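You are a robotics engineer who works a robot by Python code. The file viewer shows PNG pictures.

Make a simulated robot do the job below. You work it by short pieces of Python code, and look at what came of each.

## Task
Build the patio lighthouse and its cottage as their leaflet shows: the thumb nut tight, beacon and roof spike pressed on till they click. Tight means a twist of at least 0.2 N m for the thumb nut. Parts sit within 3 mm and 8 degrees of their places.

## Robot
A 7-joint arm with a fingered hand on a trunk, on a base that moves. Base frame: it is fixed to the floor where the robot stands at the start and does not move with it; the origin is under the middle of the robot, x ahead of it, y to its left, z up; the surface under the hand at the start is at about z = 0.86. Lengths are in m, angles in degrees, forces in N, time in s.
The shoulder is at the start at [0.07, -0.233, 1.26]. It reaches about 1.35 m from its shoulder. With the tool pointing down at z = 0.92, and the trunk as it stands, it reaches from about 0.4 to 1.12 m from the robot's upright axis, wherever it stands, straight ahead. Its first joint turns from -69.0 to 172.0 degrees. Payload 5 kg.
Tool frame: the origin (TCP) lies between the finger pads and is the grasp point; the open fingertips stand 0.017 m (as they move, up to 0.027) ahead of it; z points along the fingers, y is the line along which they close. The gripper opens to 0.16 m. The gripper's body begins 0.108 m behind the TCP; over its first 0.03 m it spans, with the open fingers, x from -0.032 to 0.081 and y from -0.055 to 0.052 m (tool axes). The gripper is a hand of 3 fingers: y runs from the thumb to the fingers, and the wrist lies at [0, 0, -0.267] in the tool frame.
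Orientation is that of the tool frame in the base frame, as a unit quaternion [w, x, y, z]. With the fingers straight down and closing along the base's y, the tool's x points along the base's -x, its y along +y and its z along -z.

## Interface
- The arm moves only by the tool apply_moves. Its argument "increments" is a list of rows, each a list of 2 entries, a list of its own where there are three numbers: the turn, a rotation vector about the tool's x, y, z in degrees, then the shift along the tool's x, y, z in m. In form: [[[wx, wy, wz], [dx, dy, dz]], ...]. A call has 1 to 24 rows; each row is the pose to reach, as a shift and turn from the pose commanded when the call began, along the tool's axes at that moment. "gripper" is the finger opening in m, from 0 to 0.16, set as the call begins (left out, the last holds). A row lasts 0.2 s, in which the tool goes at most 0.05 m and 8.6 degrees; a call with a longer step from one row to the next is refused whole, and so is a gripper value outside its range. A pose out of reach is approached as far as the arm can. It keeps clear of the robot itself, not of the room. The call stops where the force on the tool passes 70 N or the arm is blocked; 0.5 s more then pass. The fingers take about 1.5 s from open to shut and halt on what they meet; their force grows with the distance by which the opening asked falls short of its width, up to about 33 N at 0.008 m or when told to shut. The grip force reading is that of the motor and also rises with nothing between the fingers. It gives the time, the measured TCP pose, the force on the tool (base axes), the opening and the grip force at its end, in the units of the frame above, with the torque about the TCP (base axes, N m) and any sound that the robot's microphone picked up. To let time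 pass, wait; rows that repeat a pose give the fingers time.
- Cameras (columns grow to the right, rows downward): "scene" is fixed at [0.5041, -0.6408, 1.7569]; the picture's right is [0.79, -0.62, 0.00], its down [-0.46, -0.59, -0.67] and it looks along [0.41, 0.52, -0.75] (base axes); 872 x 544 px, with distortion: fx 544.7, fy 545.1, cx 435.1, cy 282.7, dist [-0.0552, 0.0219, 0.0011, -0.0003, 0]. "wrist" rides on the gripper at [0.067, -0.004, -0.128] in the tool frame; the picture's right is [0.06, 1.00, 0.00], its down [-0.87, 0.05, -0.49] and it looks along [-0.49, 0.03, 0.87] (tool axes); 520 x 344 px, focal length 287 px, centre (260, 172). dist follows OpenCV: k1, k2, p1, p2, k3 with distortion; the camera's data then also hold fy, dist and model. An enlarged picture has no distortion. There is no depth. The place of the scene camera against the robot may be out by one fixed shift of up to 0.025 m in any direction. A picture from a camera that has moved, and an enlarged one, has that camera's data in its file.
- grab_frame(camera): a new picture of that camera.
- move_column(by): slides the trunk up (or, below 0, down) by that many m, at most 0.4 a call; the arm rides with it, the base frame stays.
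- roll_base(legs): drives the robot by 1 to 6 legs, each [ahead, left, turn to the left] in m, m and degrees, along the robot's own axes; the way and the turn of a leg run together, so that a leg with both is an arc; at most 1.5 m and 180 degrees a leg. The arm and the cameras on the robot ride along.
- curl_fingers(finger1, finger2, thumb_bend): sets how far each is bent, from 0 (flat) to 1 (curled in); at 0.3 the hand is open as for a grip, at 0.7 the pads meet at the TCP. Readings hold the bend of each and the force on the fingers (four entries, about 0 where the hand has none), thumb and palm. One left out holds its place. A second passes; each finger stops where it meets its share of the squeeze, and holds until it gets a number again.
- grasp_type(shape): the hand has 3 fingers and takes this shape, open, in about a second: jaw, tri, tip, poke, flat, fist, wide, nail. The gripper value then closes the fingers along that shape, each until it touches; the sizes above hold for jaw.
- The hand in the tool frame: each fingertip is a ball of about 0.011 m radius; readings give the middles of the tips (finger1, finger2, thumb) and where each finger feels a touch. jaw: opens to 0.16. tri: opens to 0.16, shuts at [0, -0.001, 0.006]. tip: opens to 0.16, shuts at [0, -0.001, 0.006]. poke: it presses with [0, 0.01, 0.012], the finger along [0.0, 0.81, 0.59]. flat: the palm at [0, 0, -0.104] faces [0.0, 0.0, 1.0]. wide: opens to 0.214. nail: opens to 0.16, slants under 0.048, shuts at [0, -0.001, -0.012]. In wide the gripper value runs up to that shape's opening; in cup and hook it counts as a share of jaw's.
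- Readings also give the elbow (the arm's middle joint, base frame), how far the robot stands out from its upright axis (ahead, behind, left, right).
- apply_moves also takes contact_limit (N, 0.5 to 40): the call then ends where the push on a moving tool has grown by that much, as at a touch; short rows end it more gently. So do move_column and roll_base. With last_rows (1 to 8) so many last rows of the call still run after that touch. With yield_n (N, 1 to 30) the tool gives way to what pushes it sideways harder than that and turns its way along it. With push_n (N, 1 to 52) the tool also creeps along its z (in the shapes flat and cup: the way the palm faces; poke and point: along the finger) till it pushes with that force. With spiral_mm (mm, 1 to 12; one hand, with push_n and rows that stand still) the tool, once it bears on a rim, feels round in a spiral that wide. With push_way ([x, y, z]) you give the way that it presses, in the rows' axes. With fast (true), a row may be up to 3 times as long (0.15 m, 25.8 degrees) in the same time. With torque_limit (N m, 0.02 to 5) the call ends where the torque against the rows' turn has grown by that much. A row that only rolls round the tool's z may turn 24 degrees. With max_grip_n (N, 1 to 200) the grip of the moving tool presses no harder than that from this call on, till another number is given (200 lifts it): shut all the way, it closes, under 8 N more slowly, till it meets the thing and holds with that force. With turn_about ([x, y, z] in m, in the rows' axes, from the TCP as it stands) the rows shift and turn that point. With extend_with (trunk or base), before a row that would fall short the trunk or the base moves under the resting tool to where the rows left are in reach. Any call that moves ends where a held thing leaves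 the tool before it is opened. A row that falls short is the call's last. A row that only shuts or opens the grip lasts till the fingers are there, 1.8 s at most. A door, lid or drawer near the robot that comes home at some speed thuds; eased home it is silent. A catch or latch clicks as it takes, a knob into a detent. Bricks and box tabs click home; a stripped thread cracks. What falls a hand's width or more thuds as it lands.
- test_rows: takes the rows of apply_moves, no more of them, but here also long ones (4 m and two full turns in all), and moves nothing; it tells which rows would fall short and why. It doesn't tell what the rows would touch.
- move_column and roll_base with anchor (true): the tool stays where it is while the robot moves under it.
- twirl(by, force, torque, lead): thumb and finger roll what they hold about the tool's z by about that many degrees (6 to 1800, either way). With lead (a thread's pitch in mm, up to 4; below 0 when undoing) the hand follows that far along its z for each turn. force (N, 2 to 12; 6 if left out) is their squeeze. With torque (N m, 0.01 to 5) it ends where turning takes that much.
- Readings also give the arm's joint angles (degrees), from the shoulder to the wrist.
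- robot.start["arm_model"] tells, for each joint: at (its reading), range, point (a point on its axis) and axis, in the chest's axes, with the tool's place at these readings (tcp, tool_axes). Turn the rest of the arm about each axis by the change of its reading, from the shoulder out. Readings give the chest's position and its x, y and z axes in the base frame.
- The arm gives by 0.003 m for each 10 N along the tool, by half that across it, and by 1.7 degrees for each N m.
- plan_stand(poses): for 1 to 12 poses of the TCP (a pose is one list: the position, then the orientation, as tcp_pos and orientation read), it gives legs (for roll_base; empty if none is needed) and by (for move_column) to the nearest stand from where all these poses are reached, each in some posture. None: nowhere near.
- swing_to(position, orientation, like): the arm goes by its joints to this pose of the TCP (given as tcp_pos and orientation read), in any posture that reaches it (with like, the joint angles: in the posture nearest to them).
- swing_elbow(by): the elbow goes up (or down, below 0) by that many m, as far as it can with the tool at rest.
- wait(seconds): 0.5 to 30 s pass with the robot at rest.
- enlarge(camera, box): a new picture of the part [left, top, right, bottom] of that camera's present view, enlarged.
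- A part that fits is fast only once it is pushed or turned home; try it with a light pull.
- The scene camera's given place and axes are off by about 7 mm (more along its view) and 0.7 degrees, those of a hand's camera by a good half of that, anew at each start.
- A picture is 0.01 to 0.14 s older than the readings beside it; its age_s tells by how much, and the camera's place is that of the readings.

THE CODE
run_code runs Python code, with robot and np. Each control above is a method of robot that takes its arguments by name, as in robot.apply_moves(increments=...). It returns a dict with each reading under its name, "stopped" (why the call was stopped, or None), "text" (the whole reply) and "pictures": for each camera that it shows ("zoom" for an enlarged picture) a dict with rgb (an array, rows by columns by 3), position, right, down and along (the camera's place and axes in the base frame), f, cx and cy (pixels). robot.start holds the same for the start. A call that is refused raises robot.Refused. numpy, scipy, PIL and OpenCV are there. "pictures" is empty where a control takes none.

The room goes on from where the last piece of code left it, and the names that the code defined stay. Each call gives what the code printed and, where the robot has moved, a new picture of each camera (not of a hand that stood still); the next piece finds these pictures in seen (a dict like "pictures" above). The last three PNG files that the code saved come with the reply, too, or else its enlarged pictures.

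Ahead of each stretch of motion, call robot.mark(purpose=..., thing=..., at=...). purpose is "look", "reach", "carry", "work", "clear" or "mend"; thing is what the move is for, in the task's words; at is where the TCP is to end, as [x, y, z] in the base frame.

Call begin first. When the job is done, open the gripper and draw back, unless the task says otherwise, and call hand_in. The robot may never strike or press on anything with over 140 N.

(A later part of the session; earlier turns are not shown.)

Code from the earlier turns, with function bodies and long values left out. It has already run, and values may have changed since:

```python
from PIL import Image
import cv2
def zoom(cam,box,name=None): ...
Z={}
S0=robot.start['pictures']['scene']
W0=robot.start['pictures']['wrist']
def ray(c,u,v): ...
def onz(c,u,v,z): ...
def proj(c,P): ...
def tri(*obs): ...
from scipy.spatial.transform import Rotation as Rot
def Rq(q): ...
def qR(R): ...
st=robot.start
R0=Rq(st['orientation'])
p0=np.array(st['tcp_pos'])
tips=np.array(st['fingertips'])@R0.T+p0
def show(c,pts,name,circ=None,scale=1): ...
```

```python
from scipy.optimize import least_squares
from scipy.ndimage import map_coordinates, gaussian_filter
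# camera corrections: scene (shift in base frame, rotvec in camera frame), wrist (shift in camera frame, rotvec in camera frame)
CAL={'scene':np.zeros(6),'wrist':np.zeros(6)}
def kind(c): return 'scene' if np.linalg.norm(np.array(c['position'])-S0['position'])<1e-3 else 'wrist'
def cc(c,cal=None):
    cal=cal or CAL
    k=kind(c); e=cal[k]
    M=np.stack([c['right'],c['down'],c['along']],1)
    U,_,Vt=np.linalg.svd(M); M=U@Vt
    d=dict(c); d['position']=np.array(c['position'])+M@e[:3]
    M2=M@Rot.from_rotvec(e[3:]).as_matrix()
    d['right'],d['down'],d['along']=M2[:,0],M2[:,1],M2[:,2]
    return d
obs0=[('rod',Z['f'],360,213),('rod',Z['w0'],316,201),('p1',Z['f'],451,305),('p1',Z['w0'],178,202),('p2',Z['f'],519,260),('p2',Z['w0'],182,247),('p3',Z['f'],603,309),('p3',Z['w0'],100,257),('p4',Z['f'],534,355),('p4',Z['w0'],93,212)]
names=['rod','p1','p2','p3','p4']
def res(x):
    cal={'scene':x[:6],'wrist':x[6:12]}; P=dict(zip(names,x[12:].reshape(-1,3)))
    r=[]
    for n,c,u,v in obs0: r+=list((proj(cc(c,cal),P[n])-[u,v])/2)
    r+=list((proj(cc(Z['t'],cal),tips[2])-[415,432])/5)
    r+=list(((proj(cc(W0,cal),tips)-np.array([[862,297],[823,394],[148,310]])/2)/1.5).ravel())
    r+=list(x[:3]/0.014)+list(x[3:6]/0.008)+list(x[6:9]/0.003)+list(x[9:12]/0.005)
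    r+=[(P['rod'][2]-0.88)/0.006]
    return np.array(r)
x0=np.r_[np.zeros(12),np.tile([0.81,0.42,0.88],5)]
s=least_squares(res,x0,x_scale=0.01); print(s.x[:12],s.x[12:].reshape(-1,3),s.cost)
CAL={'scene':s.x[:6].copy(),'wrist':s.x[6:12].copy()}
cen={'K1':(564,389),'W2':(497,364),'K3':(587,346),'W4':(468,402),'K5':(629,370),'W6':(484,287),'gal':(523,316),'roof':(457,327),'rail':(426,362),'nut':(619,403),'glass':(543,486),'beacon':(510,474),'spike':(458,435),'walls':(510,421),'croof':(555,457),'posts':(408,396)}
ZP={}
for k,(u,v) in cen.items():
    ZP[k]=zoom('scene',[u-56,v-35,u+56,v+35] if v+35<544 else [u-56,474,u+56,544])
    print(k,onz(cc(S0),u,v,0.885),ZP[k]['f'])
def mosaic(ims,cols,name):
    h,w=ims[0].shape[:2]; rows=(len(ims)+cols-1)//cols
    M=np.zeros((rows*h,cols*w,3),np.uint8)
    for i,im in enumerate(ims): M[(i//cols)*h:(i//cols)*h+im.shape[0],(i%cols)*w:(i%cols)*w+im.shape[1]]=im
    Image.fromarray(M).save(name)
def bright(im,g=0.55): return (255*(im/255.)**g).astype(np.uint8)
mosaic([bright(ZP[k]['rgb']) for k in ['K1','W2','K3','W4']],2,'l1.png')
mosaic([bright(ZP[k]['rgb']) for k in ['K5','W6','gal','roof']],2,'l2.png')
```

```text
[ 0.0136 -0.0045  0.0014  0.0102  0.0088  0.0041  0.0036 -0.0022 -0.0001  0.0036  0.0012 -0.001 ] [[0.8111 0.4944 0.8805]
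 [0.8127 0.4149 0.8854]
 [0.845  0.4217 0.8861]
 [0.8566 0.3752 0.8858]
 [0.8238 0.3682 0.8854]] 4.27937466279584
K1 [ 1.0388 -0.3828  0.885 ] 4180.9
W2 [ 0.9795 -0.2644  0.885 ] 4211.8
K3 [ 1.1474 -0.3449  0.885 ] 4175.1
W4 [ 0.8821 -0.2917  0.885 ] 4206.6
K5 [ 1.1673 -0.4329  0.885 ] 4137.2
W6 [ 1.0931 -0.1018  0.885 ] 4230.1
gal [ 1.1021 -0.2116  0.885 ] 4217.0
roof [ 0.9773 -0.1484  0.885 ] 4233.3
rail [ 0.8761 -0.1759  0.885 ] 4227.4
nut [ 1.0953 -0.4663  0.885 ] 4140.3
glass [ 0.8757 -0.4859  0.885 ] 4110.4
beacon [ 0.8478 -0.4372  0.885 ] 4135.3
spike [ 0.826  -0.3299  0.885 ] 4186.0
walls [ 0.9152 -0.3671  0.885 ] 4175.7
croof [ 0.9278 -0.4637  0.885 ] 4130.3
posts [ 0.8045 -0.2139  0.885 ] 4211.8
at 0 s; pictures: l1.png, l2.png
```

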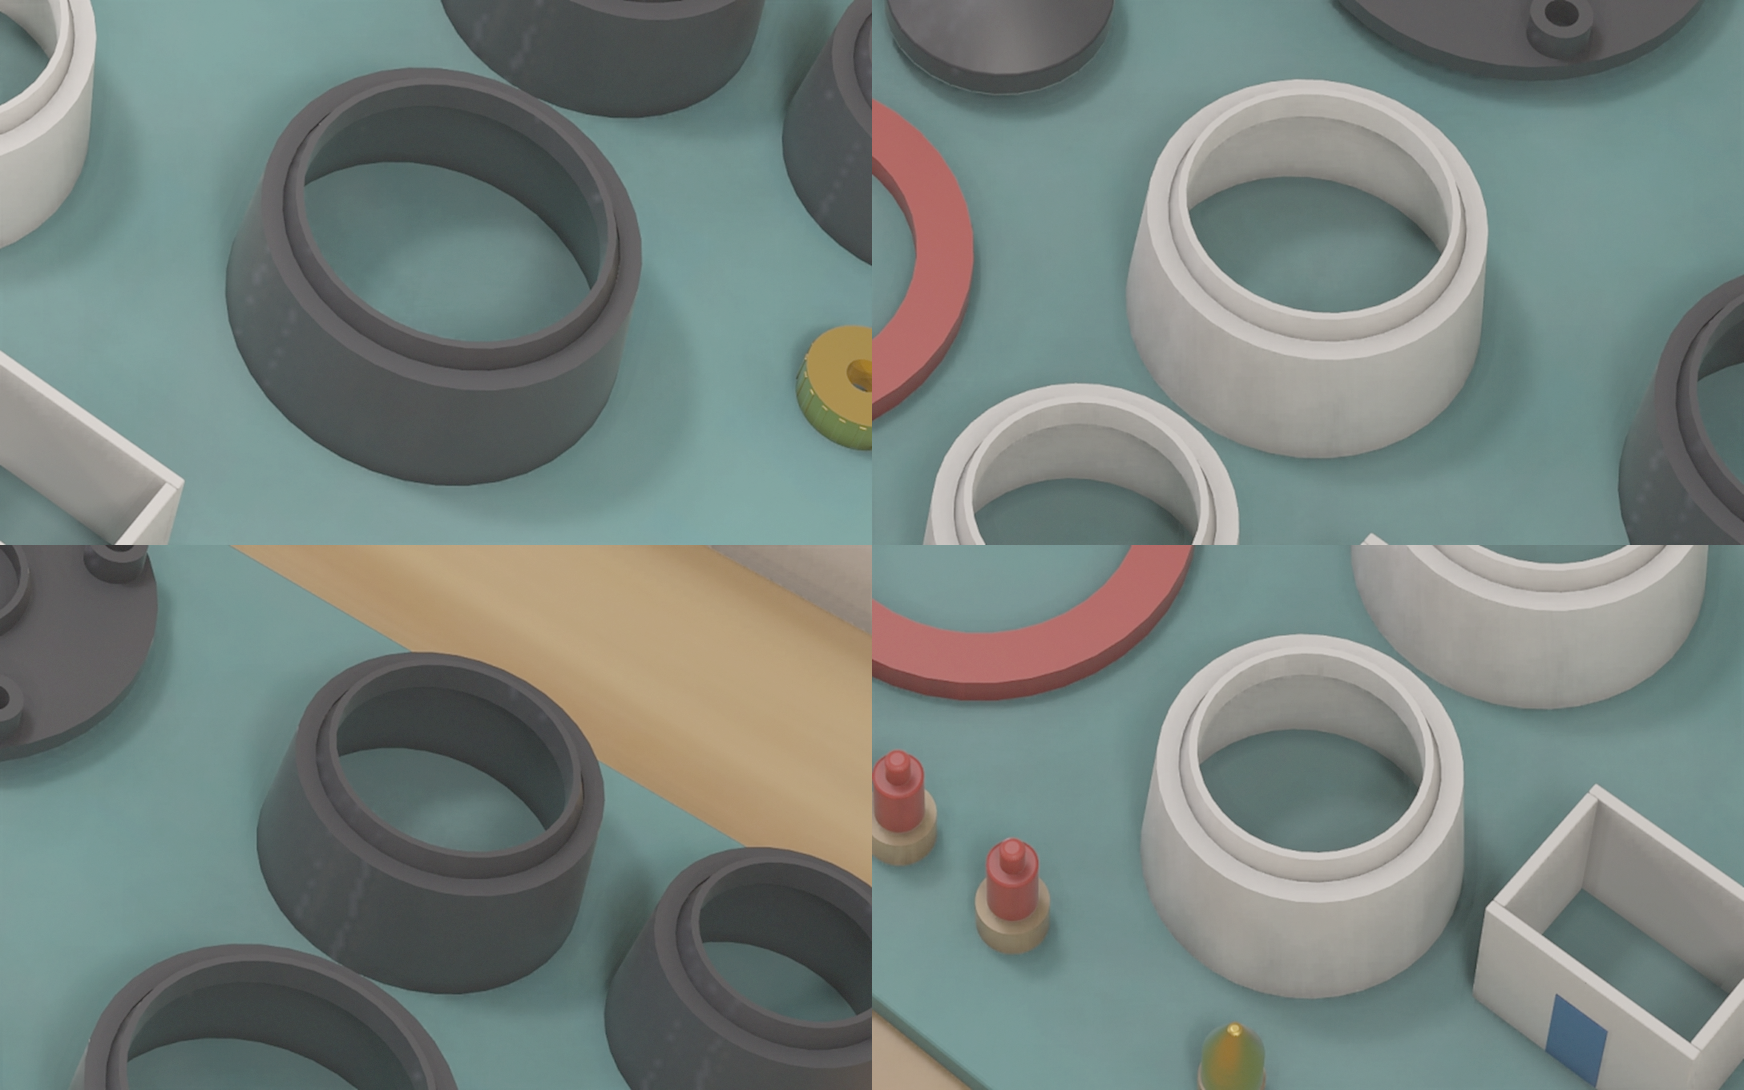

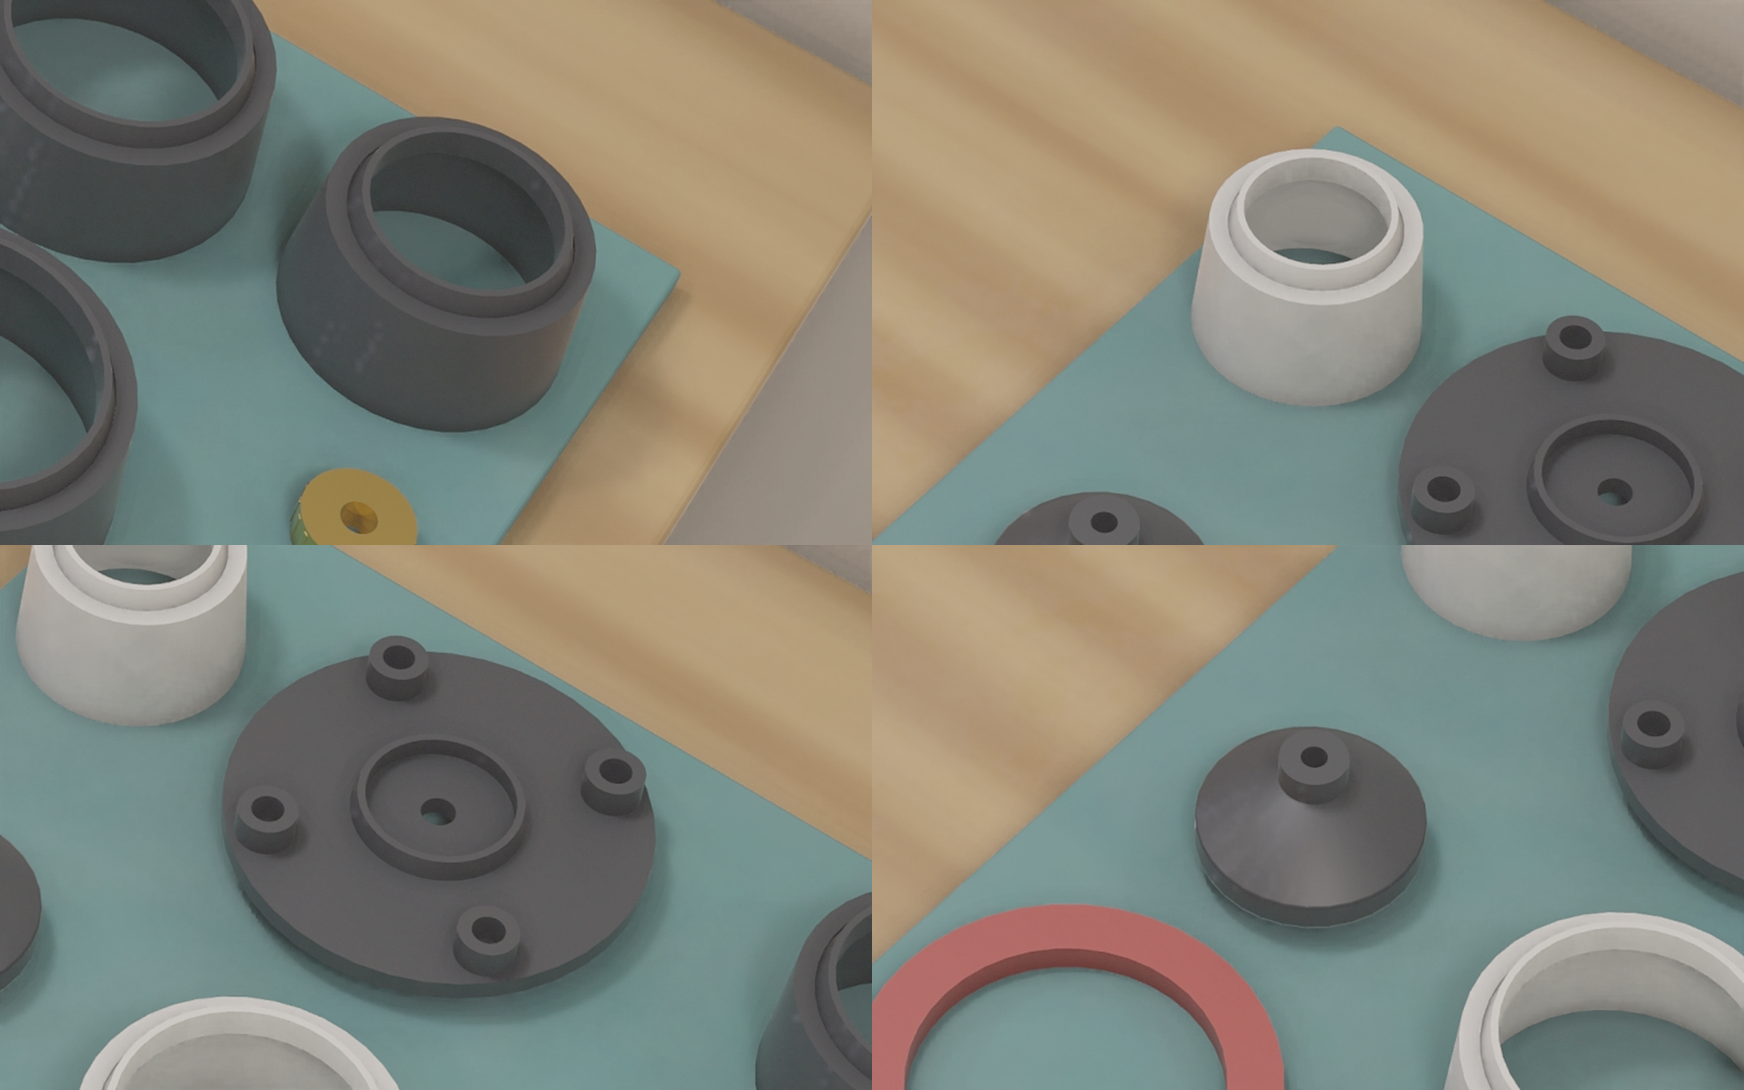

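```python
def circ(c,r,z,a0=0,a1=360,n=90):
    a=np.radians(np.linspace(a0,a1,n)); return np.stack([c[0]+r*np.cos(a),c[1]+r*np.sin(a),np.full(n,z)],1)
def edges(c,P,w=5,cal=None,sig=1.0,minq=3,pol=0):
    """search along normals of projected curve P for strongest edge; gives pixel points"""
    im=gaussian_filter(bright(c['rgb'],0.6).astype(float),(sig,sig,0))
    uv=proj(cc(c,cal),P); t=np.gradient(uv,axis=0); t/=np.linalg.norm(t,axis=1)[:,None]; nrm=np.stack([t[:,1],-t[:,0]],1)
    s=np.arange(-w-1,w+1.01,0.25); out=[]
    H,W=im.shape[:2]
    for p,n_ in zip(uv,nrm):
        q=p+s[:,None]*n_
        if q[:,0].min()<1 or q[:,1].min()<1 or q[:,0].max()>W-2 or q[:,1].max()>H-2: continue
        v=np.stack([map_coordinates(im[...,k],[q[:,1],q[:,0]],order=1) for k in range(3)],1)
        d=v[4:]-v[:-4]; g=np.linalg.norm(d,axis=1)
        if pol: g=g*(np.sign(d.sum(1))==pol)
        i=np.argmax(g)
        if g[i]<minq or i==0 or i==len(g)-1: continue
        lo=max(0,i-4);hi=min(len(g),i+5); wt=np.maximum(g[lo:hi]-0.7*g[i],0)
        out.append(p+n_*((s[2:-2][lo:hi]*wt).sum()/wt.sum()))
    return np.array(out).reshape(-1,2)
def onzv(c,uv,z):
    uv=np.atleast_2d(uv).astype(float)
    if 'dist' in c: return np.array([onz(c,u,v,z) for u,v in uv])
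    d=np.array(c['along'])+((uv[:,0]-c['cx'])/c['f'])[:,None]*np.array(c['right'])+((uv[:,1]-c['cy'])/c['f'])[:,None]*np.array(c['down'])
    o=np.array(c['position']); return o+d*((z-o[2])/d[:,2])[:,None]
def cres(c,uv,cx,cy,r,z):
    """pixel distance of points from a level circle"""
    if len(uv)==0: return np.zeros(0)
    Q=onzv(c,uv,z); d=Q[:,:2]-[cx,cy]; a=np.arctan2(d[:,1],d[:,0])
    f=lambda a: np.atleast_2d(proj(c,np.stack([cx+r*np.cos(a),cy+r*np.sin(a),np.full(len(a),z)],1)))
    for _ in range(2):
        p=f(a); t=(f(a+1e-4)-p)/1e-4; a=a+np.clip(((uv-p)*t).sum(1)/(t*t).sum(1),-.3,.3)
    p=f(a); t=f(a+1e-4)-p; t/=np.linalg.norm(t,axis=1)[:,None]
    return (uv-p)[:,0]*t[:,1]-(uv-p)[:,1]*t[:,0]
ZM=0.865
man={
'K1':dict(b=[(226,290),(340,455),(450,486),(560,455),(613,385)],s=[(420,68),(265,170),(641,260),(480,390),(560,110)],i=[(303,185),(480,342),(430,85),(608,240)]),
'W2':dict(b=[(254,292),(448,458),(608,330),(320,410)],s=[(435,79),(275,205),(615,230),(450,359)],i=[(314,200),(452,312),(435,95),(580,215)]),
'K3':dict(b=[(257,290),(445,449),(585,340),(330,405)],s=[(425,107),(298,200),(604,255),(470,350)],i=[(336,200),(465,307),(440,120),(573,235)]),
'W4':dict(b=[(269,295),(438,453),(592,320),(330,412)],s=[(432,89),(283,220),(591,230),(440,357)],i=[(325,205),(440,307),(435,108),(553,215)]),
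'K5':dict(b=[(276,280),(450,432),(562,355),(340,385)],s=[(430,117),(326,200),(596,250),(485,335)],i=[(370,190),(485,295),(445,132),(565,235)]),
'W6':dict(b=[(319,315),(440,406),(549,335)],s=[(440,149),(337,222),(551,232),(445,304)],i=[(372,208),(447,264),(445,159),(520,215)])}
RG={}
for k,m in man.items():
    c=cc(ZP[k]); p=onz(cc(S0),*cen[k],0.885)
    def f(x,m=m): return np.r_[cres(c,np.array(m['b'],float),x[0],x[1],x[2],ZM),cres(c,np.array(m['s'],float),x[0],x[1],x[3],ZM+x[4]),cres(c,np.array(m['i'],float),x[0],x[1],x[5],ZM+x[6])]
    x=least_squares(f,[p[0],p[1],.04,.037,.04,.03,.045],x_scale=.01).x
    ac=np.degrees(np.arctan2(c['position'][1]-x[1],c['position'][0]-x[0]))
    for it in range(2):
        m=dict(b=edges(ZP[k],circ(x,x[2],ZM,ac-80,ac+80,50),4),s=edges(ZP[k],circ(x,x[3],ZM+x[4]),3),i=edges(ZP[k],circ(x,x[5],ZM+x[6],ac-90,ac+90,50),3))
        s=least_squares(lambda x:f(x,m),x,x_scale=.01,loss='soft_l1',f_scale=.5); x=s.x
    RG[k]=x; RG[k+'_e']=m; print(k,x,np.median(abs(s.fun)))
def ringpts(x,zb=None):
    zb=ZM if zb is None else zb
    return [circ(x,x[2],zb),circ(x,x[3],zb+x[4]),circ(x,x[5],zb+x[6])]
def draw(c,pts,scale=1,g=0.55,cal=None,col=(0,255,0)):
    im=bright(c['rgb'],g); c=cc(c,cal)
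    if scale!=1: im=cv2.resize(im,None,fx=scale,fy=scale,interpolation=cv2.INTER_CUBIC)
    for P in pts:
        for u,v in np.atleast_2d(proj(c,P)):
            if abs(u)<1e4 and abs(v)<1e4: cv2.circle(im,(int(round((u+.5)*scale-.5)),int(round((v+.5)*scale-.5))),1,col,-1)
    return im
mosaic([draw(ZP[k],ringpts(RG[k])) for k in ['K1','W2','K5','W6']],2,'l1.png')
```

```text
K1 [ 1.0405 -0.382   0.0477  0.0445  0.0385  0.0354  0.0448] 0.24040189647001087
W2 [ 0.9828 -0.2621  0.0446  0.0414  0.0386  0.0323  0.0451] 0.18211638890711862
K3 [ 1.1482 -0.3442  0.0416  0.0383  0.0383  0.0293  0.0446] 0.27160765971962353
W4 [ 0.8834 -0.2896  0.0385  0.0354  0.0391  0.0263  0.0455] 0.15251667763997712
K5 [ 1.17   -0.433   0.0355  0.0323  0.0385  0.0228  0.0417] 0.324850588876916
W6 [ 1.0945 -0.1018  0.0324  0.0292  0.0384  0.0202  0.0448] 0.18439398686579767
at 0 s; pictures: l1.png
```

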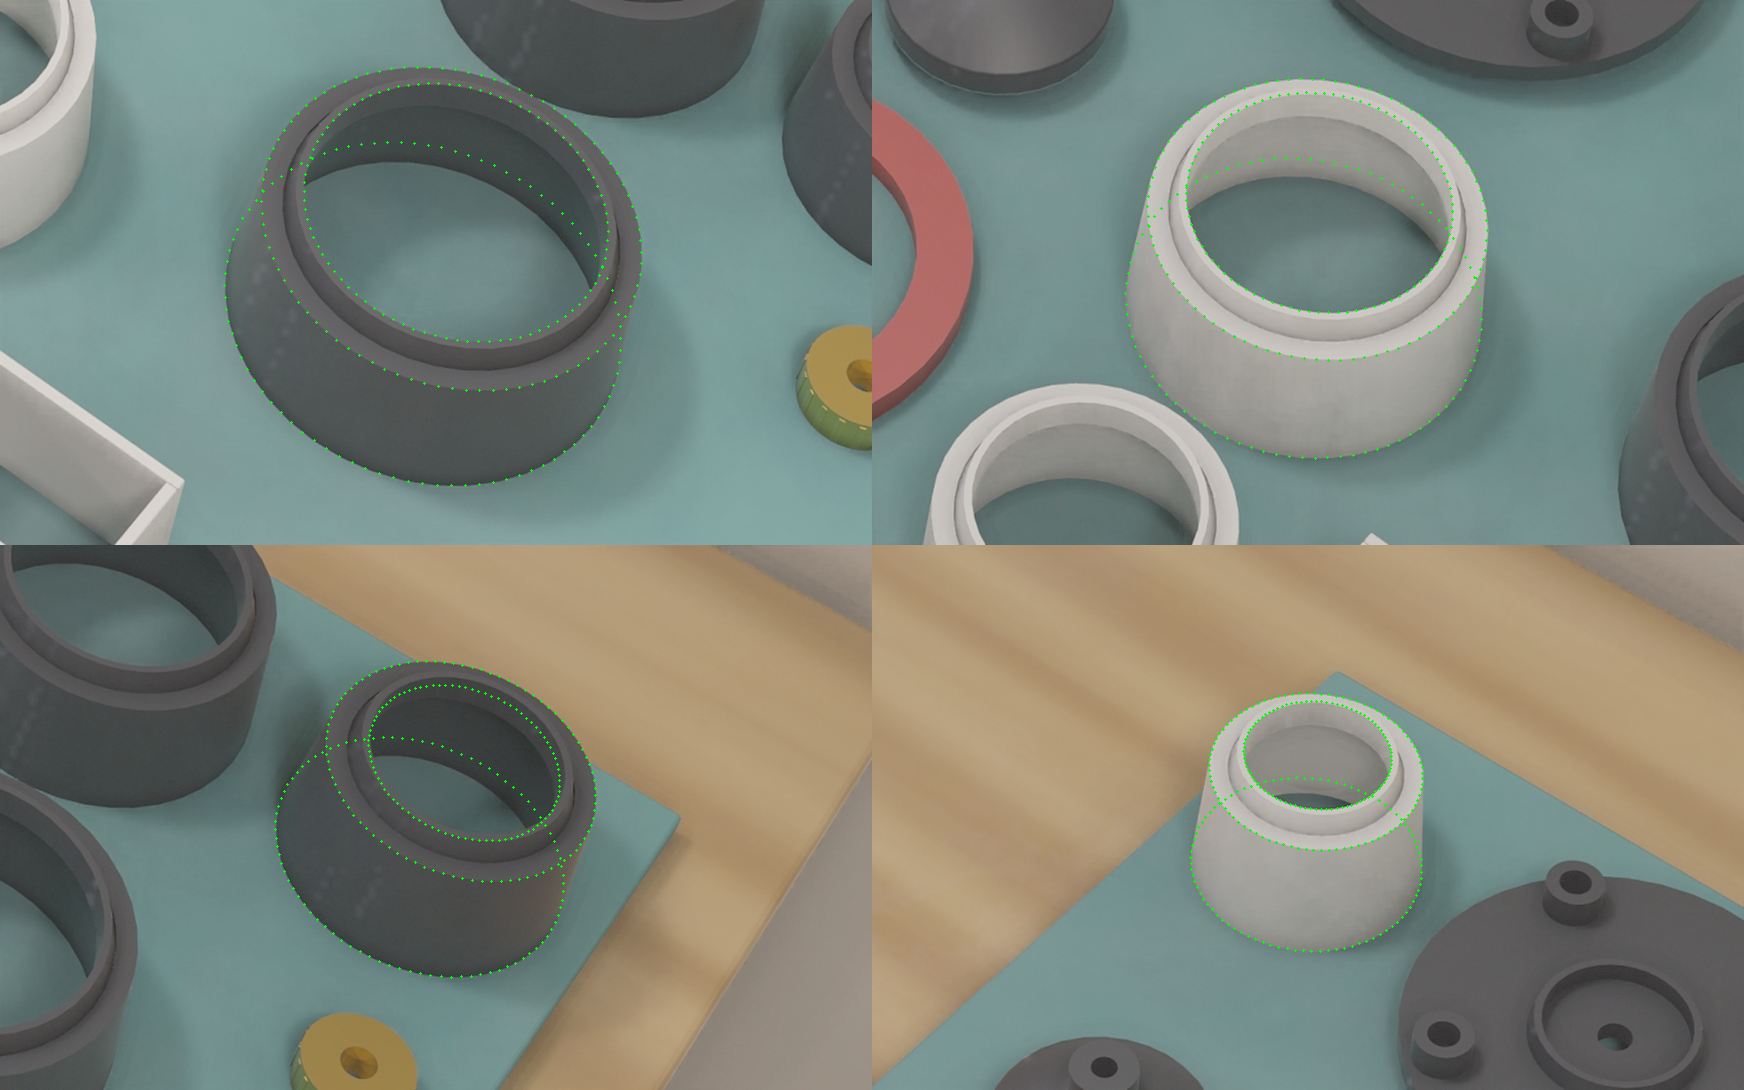

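```python
def up(im,box,s): 
    l,t,r,b=box; return cv2.resize(im[t:b,l:r],None,fx=s,fy=s,interpolation=cv2.INTER_CUBIC)
mosaic([bright(ZP[k]['rgb']) for k in ['nut','glass','beacon','spike']],2,'l1.png')
mosaic([bright(ZP[k]['rgb']) for k in ['walls','croof','posts','rail']],2,'l2.png')
```

```text
at 0 s; pictures: l1.png, l2.png
```

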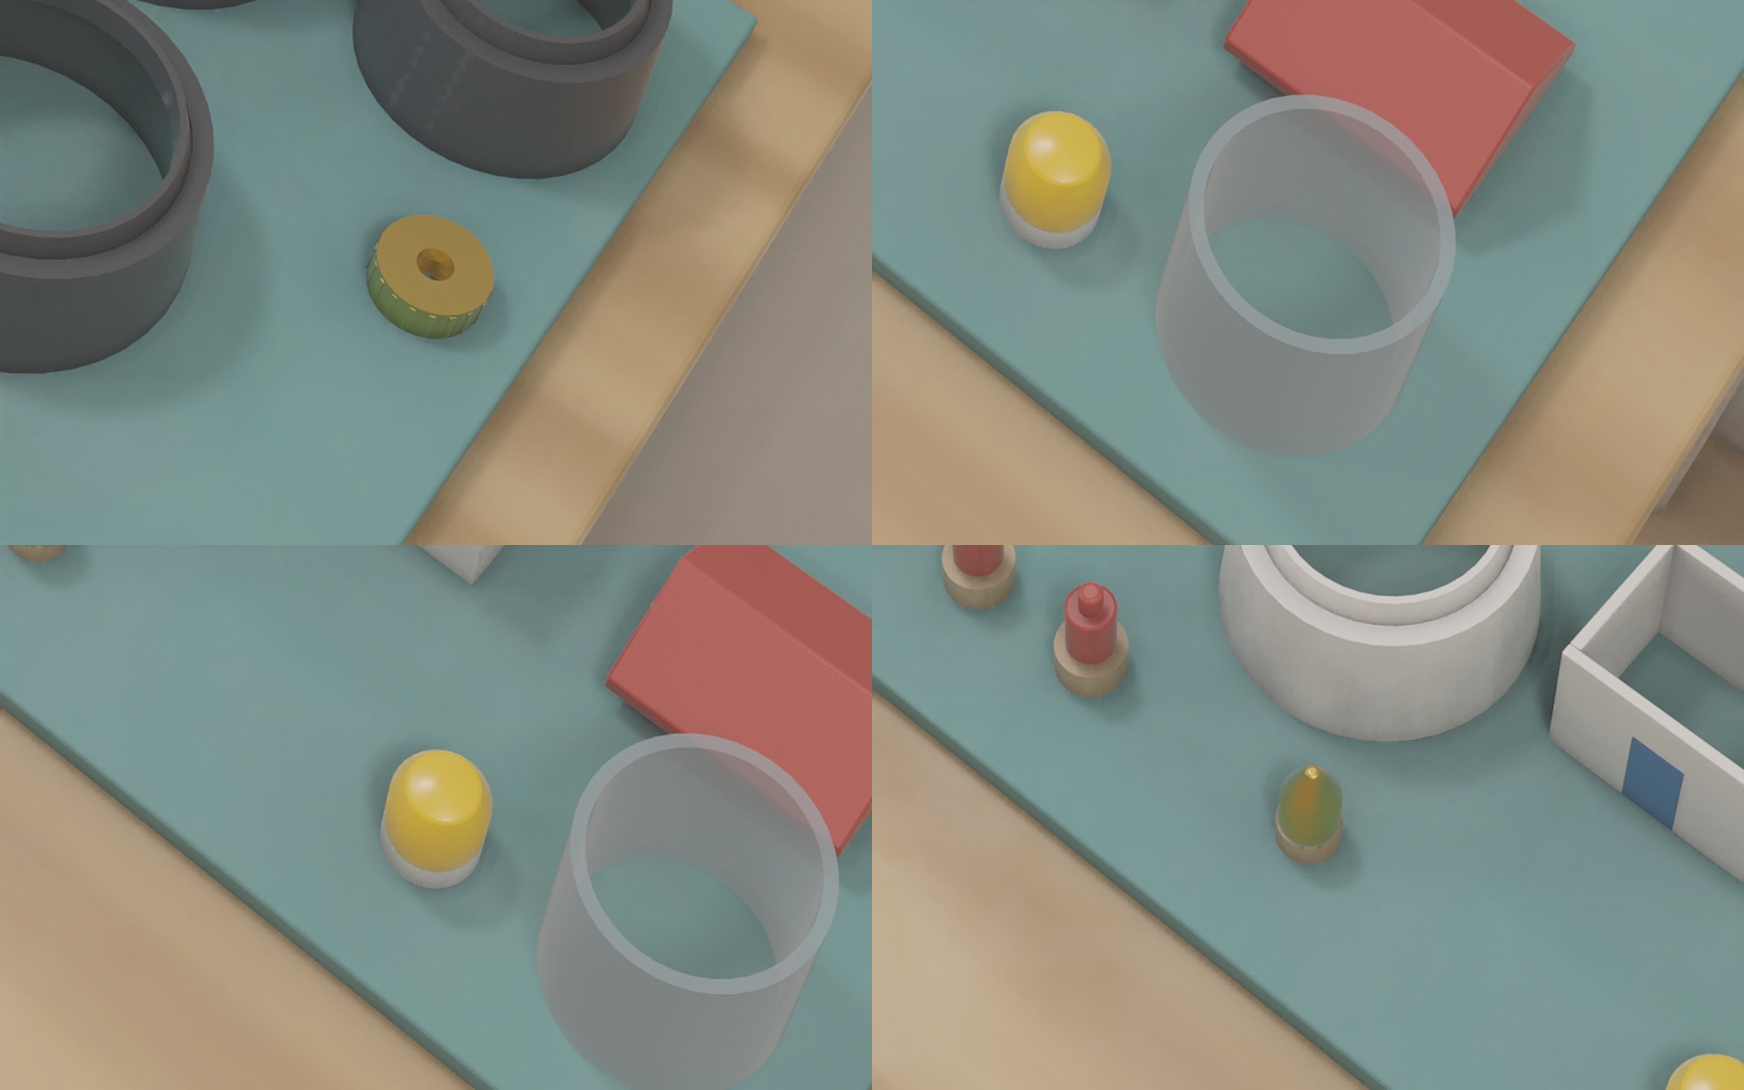

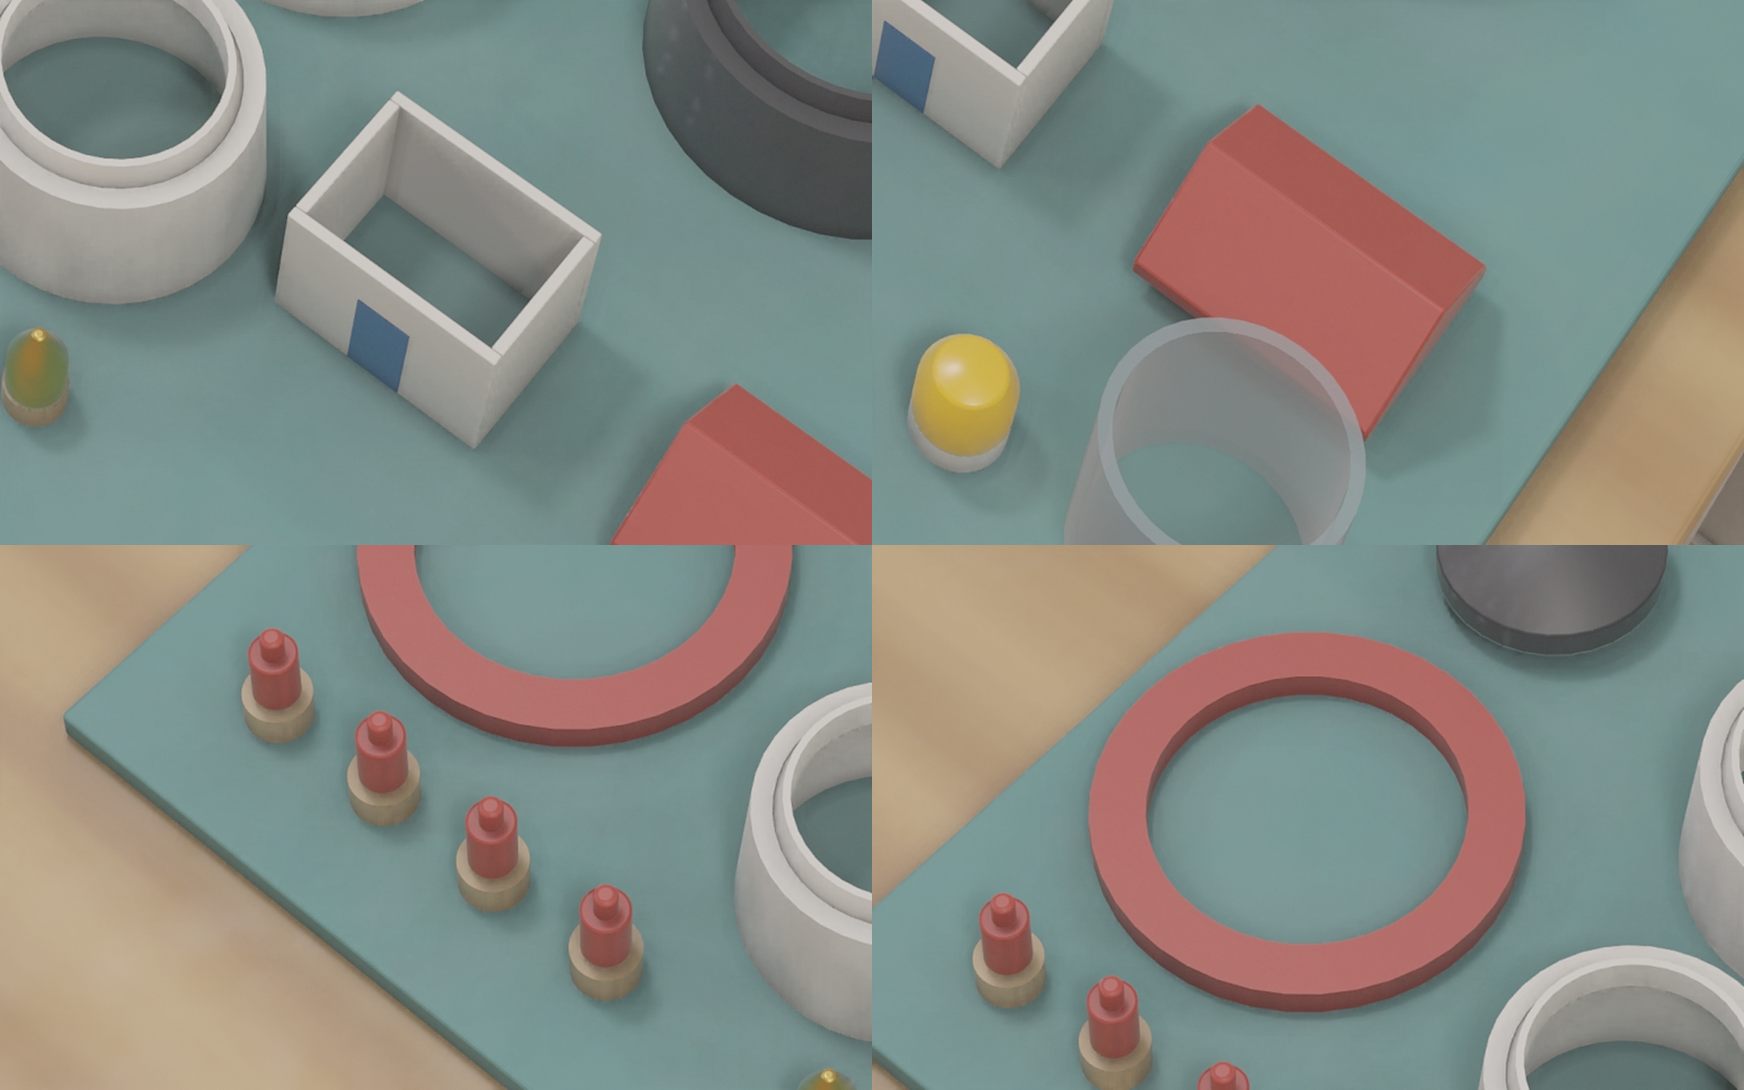

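```python
def fitrev(c,sets,z0,p,init,refine=True):
    """sets: list of point lists; first circle at z0; init: list of (r,dz)"""
    C=cc(c); n=len(sets); sets=[np.array(s,float) for s in sets]
    def unp(x): return [(x[2],z0)]+[(x[1+2*i],z0+x[2+2*i]) for i in range(1,n)]
    def f(x): return np.concatenate([cres(C,s,x[0],x[1],r,z) for s,(r,z) in zip(sets,unp(x))])
    x0=[p[0],p[1],init[0][0]]+[v for rz in init[1:] for v in rz]
    s=least_squares(f,x0,x_scale=.01)
    return s.x[:2],[(round(r,4),round(z-z0,4)) for r,z in unp(s.x)],np.abs(s.fun).max().round(1)
PT={}
def P_(k): return onz(cc(S0),*cen[k],0.875)
PT['nut']=fitrev(ZP['nut'],[[(367,280),(385,318),(435,338),(470,327)],[(420,214),(375,255),(445,315),(494,275),(465,228)],[(417,262),(435,248),(454,267),(437,281)]],ZM,P_('nut'),[(.014,0),(.014,.012),(.004,.012)])
PT['glass']=fitrev(ZP['glass'],[[(284,315),(330,415),(425,457),(500,425)],[(435,95),(316,205),(465,353),(583,240)],[(435,108),(331,205),(465,339),(568,240)]],ZM,P_('glass'),[(.028,0),(.028,.05),(.025,.05)])
PT['beacon']=fitrev(ZP['beacon'],[[(381,285),(395,322),(435,342),(470,328),(482,305)],[(384,275),(400,311),(437,325),(472,312)],[(440,205),(405,240),(445,277),(482,243)]],ZM,P_('beacon'),[(.012,0),(.012,.008),(.009,.03)])
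PT['rail']=fitrev(ZP['rail'],[[(240,345),(438,466),(600,400),(320,430)],[(435,87),(217,270),(438,449),(653,270)],[(435,131),(274,268),(438,399),(596,265)]],ZM,P_('rail'),[(.052,0),(.052,.007),(.039,.007)])
PT['roof']=fitrev(ZP['roof'],[[(326,305),(360,355),(440,382),(520,350),(549,310)],[(435,181),(323,275),(440,362),(554,275)],[(440,186),(406,212),(442,241),(477,215)],[(428,212),(442,201),(456,213),(442,223)]],ZM,P_('roof'),[(.028,0),(.029,.007),(.009,.025),(.003,.025)])
PT['gal']=fitrev(ZP['gal'],[[(430,106),(222,260),(465,440),(655,280),(300,388),(590,398)],[(357,255),(435,189),(526,260),(445,317)],[(365,255),(435,196),(518,260),(445,311)],[(420,265),(438,253),(456,267),(439,280)]],ZM+0.011,P_('gal'),[(.055,0),(.021,.005),(.019,.005),(.004,0)])
for k,v in PT.items(): print(k,v)
gx=PT['gal'][0]
for uv in [(398,112),(615,226),(488,385),(267,263)]:
    p=onz(cc(ZP['gal']),*uv,ZM+0.011+0.009); d=p[:2]-gx; print('socket',p,np.linalg.norm(d),np.degrees(np.arctan2(d[1],d[0])))
print('socket r',np.linalg.norm(onz(cc(ZP['gal']),471,385,ZM+.02)-onz(cc(ZP['gal']),505,385,ZM+.02))/2,np.linalg.norm(onz(cc(ZP['gal']),455,385,ZM+.02)-onz(cc(ZP['gal']),521,385,ZM+.02))/2)
PT['post3']=fitrev(ZP['posts'],[[(570,420),(580,442),(606,453),(633,442),(642,420)],[(568,402),(580,426),(606,436),(643,405),(632,425)],[(580,366),(606,389),(632,368),(590,348),(622,348)],[(594,352),(606,341),(618,352),(606,363)]],ZM,onz(cc(ZP['posts']),606,420,ZM),[(.008,0),(.008,.008),(.006,.026),(.003,.032)])
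print(PT['post3'])
for uv in [(273,93),(380,176),(490,262),(606,350)]: print('post',onz(cc(ZP['posts']),*uv,ZM+PT['post3'][1][3][1]))
PT['spike']=fitrev(ZP['spike'],[[(404,288),(414,309),(437,318),(460,309),(469,290)],[(406,262),(417,240),(470,258),(460,240)]],ZM,P_('spike'),[(.008,0),(.007,.02)])
print(PT['spike'])
for h in (.03,.035,.04): print(onz(cc(ZP['spike']),440,227,ZM+h))
c=cc(ZP['walls'])
for h in (.034,.036,.038): print(h,[onz(c,*uv,ZM+h) for uv in [(289,214),(397,92),(601,236),(495,364)]])
print([onz(c,*uv,ZM) for uv in [(276,300),(474,448),(581,322)]])
c=cc(ZP['croof'])
print([onz(c,*uv,ZM+.008) for uv in [(262,264),(385,104),(613,266),(493,435)]])
print([onz(c,*uv,ZM+.028) for uv in [(339,143),(570,311)]])
```

```text
nut (array([ 1.1029, -0.4637]), [(np.float64(0.0136), 0.0), (np.float64(0.0138), np.float64(0.0112)), (np.float64(0.0044), np.float64(0.0113))], np.float64(1.2))
glass (array([ 0.8699, -0.4878]), [(np.float64(0.0266), 0.0), (np.float64(0.0272), np.float64(0.0585)), (np.float64(0.0243), np.float64(0.0585))], np.float64(1.5))
beacon (array([ 0.8516, -0.4353]), [(np.float64(0.0113), 0.0), (np.float64(0.011), np.float64(0.0076)), (np.float64(0.0082), np.float64(0.0263))], np.float64(1.4))
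rail (array([ 0.882 , -0.1683]), [(np.float64(0.0521), 0.0), (np.float64(0.0544), np.float64(0.0103)), (np.float64(0.0402), np.float64(0.0104))], np.float64(4.3))
roof (array([ 0.9845, -0.1416]), [(np.float64(0.0299), 0.0), (np.float64(0.0303), np.float64(0.0083)), (np.float64(0.0092), np.float64(0.0322)), (np.float64(0.0036), np.float64(0.0327))], np.float64(2.9))
gal (array([ 1.1103, -0.2062]), [(np.float64(0.0576), 0.0), (np.float64(0.0224), np.float64(0.0059)), (np.float64(0.0202), np.float64(0.0057)), (np.float64(0.0048), np.float64(-0.0001))], np.float64(4.1))
socket [ 1.1343 -0.1652  0.885 ] 0.04752561963361026 59.62220565071043
socket [ 1.1513 -0.2305  0.885 ] 0.047671694820421356 -30.70486087575949
socket [ 1.0862 -0.247   0.885 ] 0.047417874229408755 -120.47118103409848
socket [ 1.0694 -0.1816  0.885 ] 0.04772928184150891 148.96595345268122
socket r 0.0044204277706388516 0.008580830386834534
(array([ 0.8185, -0.2608]), [(np.float64(0.0084), 0.0), (np.float64(0.0088), np.float64(0.0088)), (np.float64(0.006), np.float64(0.0253)), (np.float64(0.0028), np.float64(0.0317))], np.float64(0.7))
post [ 0.7992 -0.1561  0.8967]
post [ 0.8057 -0.1908  0.8967]
post [ 0.812  -0.2255  0.8967]
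post [ 0.8188 -0.2604  0.8967]
(array([ 0.8306, -0.3259]), [(np.float64(0.0075), 0.0), (np.float64(0.0073), np.float64(0.0125))], np.float64(0.5))
[ 0.8302 -0.326   0.895 ]
[ 0.8284 -0.3279  0.9   ]
[ 0.8266 -0.3297  0.905 ]
0.034 [array([ 0.8928, -0.3405,  0.899 ]), array([ 0.9341, -0.3329,  0.899 ]), array([ 0.9446, -0.3889,  0.899 ]), array([ 0.9035, -0.3964,  0.899 ])]
0.036 [array([ 0.892 , -0.3412,  0.901 ]), array([ 0.9331, -0.3337,  0.901 ]), array([ 0.9436, -0.3895,  0.901 ]), array([ 0.9026, -0.397 ,  0.901 ])]
0.038 [array([ 0.8911, -0.3419,  0.903 ]), array([ 0.9321, -0.3344,  0.903 ]), array([ 0.9426, -0.3901,  0.903 ]), array([ 0.9017, -0.3976,  0.903 ])]
[array([ 0.8901, -0.343 ,  0.865 ]), array([ 0.9004, -0.3984,  0.865 ]), array([ 0.9419, -0.3915,  0.865 ])]
[array([ 0.9044, -0.4361,  0.873 ]), array([ 0.9545, -0.4265,  0.873 ]), array([ 0.9657, -0.4857,  0.873 ]), array([ 0.9157, -0.4951,  0.873 ])]
[array([ 0.9297, -0.4316,  0.893 ]), array([ 0.9404, -0.4903,  0.893 ])]
at 0 s; pictures: none, as the robot has not moved
```

```python
Z['base']=zoom('scene',[200,172,310,250],'l1.png')
Z['rodtop']=zoom('scene',[170,85,270,150],'l2.png')
c=cc(Z['f'])
x=fitrev(Z['f'],[[(253,222),(275,262),(335,281),(420,258),(468,200)],[(256,212),(300,159),(385,141),(450,160),(466,190)],[(263,215),(290,253),(335,266),(410,248),(457,195)]],0.8805,[.811,.494],[(.042,0),(.041,.006),(.038,.006)])
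print(x)
for h in (1.13,1.135,1.14,1.145): print(h,onz(cc(Z['g']),318,69,h),onz(cc(Z['g']),335,128,h-.03))
C=cc(S0)
for n,p in dict(tabFL=(85,240),tabF=(300,440),tabF2=(410,543),tabBR=(691,350),tabR=(558,544),tabBL=(255,113),leafR=(381,254),leafL=(267,186),foot=(431,216)).items(): print(n,onz(C,*p,0.86))
for h in (1.08,1.1,1.12,1.14): print(h,onz(C,293,71,h),onz(C,420,129,h))
for p in [(127,245),(400,80),(752,280),(480,470)]: print(onz(c,*p,.8805))
print({k:v for k,v in robot.start.items() if k not in('pictures','arm_model','text')})
```

```text
(array([0.8123, 0.4951]), [(np.float64(0.0418), 0.0), (np.float64(0.0409), np.float64(0.0033)), (np.float64(0.0374), np.float64(0.0033))], np.float64(2.1))
1.13 [0.8187 0.5164 1.13  ] [0.8165 0.5121 1.1   ]
1.135 [0.8163 0.5071 1.135 ] [0.8142 0.5033 1.105 ]
1.14 [0.8139 0.4979 1.14  ] [0.8119 0.4945 1.11  ]
1.145 [0.8115 0.4886 1.145 ] [0.8097 0.4857 1.115 ]
tabFL [0.4511 0.6365 0.86  ]
tabF [ 0.6089 -0.1537  0.86  ]
tabF2 [ 0.6571 -0.4143  0.86  ]
tabBR [ 1.3245 -0.477   0.86  ]
tabR [ 0.837  -0.5613  0.86  ]
tabBL [1.0416 0.9123 0.86  ]
leafR [0.9904 0.1415 0.86  ]
leafL [0.8997 0.546  0.86  ]
foot [1.1667 0.1749 0.86  ]
1.08 [1.0874 0.664  1.08  ] [1.1769 0.2276 1.08  ]
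1.1 [1.0706 0.6254 1.1   ] [1.1575 0.2018 1.1   ]
1.12 [1.0538 0.5868 1.12  ] [1.138  0.1761 1.12  ]
1.14 [1.037  0.5482 1.14  ] [1.1186 0.1504 1.14  ]
[0.7303 0.533  0.8805]
[0.8618 0.5642 0.8805]
[0.9127 0.361  0.8805]
[0.7804 0.3286 0.8805]
{'stopped': None, 'clock': 0.0, 'tcp_pos': [0.609, 0.3323, 1.1316], 'orientation': [-0.001, 0.0, 1.0, 0.0], 'wrist_force': [-0.4, 0.2, -0.2], 'wrist_torque': [0.02, 0.02, -0.03], 'finger_gap': 0.1597, 'grasp_force': 0.1, 'shape': 'jaw', 'bend': [0.3, 0.3, 0.3], 'finger forces': [0.1, 0.1, 0.0, 0.0, 0.1, 0.0], 'fingertips': [[0.0146, 0.0903, 0.0073], [-0.0151, 0.0895, 0.0068], [0.0007, -0.0919, 0.005]], 'joint angles': [117.4, -10.1, -93.2, 86.0, -83.7, 27.2, 96.9], 'elbow': [0.5554, -0.0969, 1.5081], 'trunk travel left (down, up)': [-0.65, 0.29], 'robot x, y, heading': [0.0042, 0.0008, 0.0], 'stands out': [0.664, 0.28, 0.435, 0.314], 'chest position': [0.0056, -0.001, 1.2593], 'chest axes': [[1.0, 0.0, -0.0044], [0.0, 1.0, 0.0002], [0.0044, -0.0002, 1.0]]}
at 0 s; pictures: l1.png, l2.png
```

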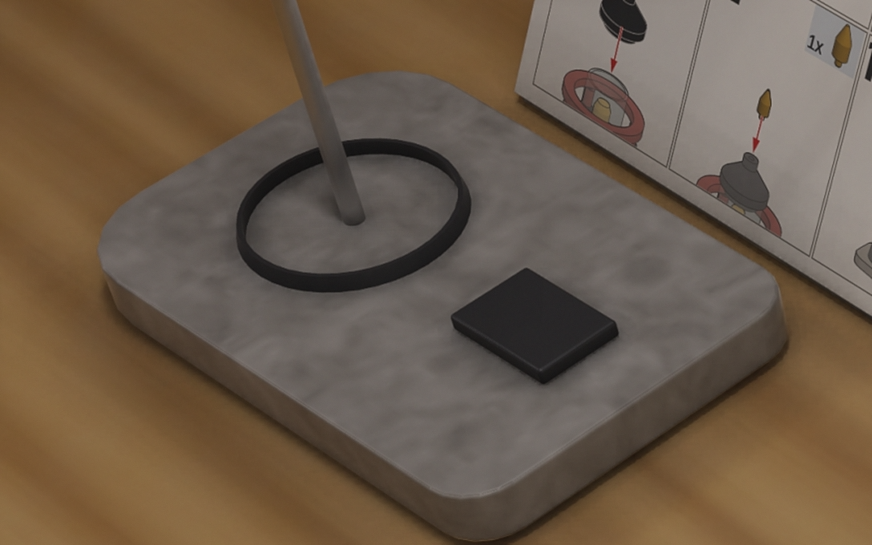

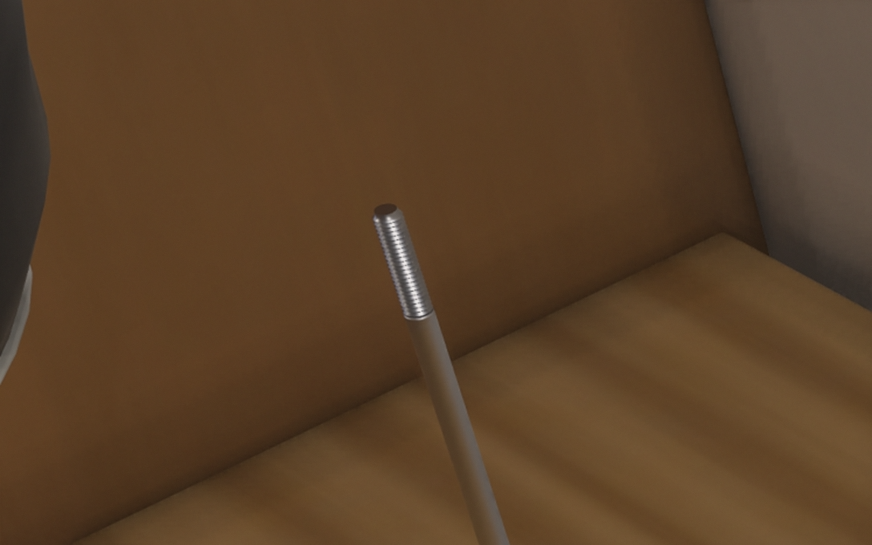

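```python
def RR(psi,th=0):
    p,t=np.radians([psi,th])
    return np.array([[-np.cos(t)*np.cos(p),-np.sin(p),np.sin(t)*np.cos(p)],[-np.cos(t)*np.sin(p),np.cos(p),np.sin(t)*np.sin(p)],[-np.sin(t),0,-np.cos(t)]])
T=np.array([0.8123,0.495])
key={'K1':([1.04,-.382,.9],-18,30),'K3':([1.148,-.344,.9],-30,30),'K5':([1.17,-.433,.9],0,30),'nut':([1.103,-.464,.875],0,0),'gal':([1.11,-.206,.89],0,0),'post':([.8,-.156,.9],90,0),
'T1':([*T,.91],20,30),'Tup':([*T,1.2],20,30),'Tn':([*T,1.14],30,0),'Ttop':([*T,1.26],30,0),'cot':([.835,.395,.91],103,22),'wal':([.917,-.366,.9],100,22)}
poses=[list(p)+qR(RR(a,b)) for p,a,b in key.values()]
r=robot.plan_stand(poses=poses); print(r)
AM=robot.start['arm_model']
A_at=np.array(AM['at']);A_p=np.array(AM['point']);A_ax=np.array(AM['axis']);A_ax/=np.linalg.norm(A_ax,axis=1)[:,None];A_rg=np.array(AM['range'])
A_R=np.array(AM['tool_axes']).T; A_t=np.array(AM['tcp'])
def rod_(a,t):
    K=np.array([[0,-a[2],a[1]],[a[2],0,-a[0]],[-a[1],a[0],0]]); return np.eye(3)+np.sin(t)*K+(1-np.cos(t))*K@K
def fk(q):
    R=np.eye(3);t=np.zeros(3);pts=[];axs=[]
    for i in range(7):
        pts.append(R@A_p[i]+t);axs.append(R@A_ax[i])
        Ri=rod_(A_ax[i],np.radians(q[i]-A_at[i])); ti=A_p[i]-Ri@A_p[i]
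        t=R@ti+t; R=R@Ri
    return R@A_t+t,R@A_R,np.array(pts),np.array(axs)
print(fk(A_at)[0])
```

```text
{'stopped': None, 'text': 'legs: [[0.15, 0.075, 0.0], [0.0, 0.0, 15.0]]\nby: 0.0', 'legs': [[0.15, 0.075, 0.0], [0.0, 0.0, 15.0]], 'by': 0.0, 'pictures': {}}
[ 0.599  0.333 -0.122]
at 0 s; pictures: scene, wrist
```

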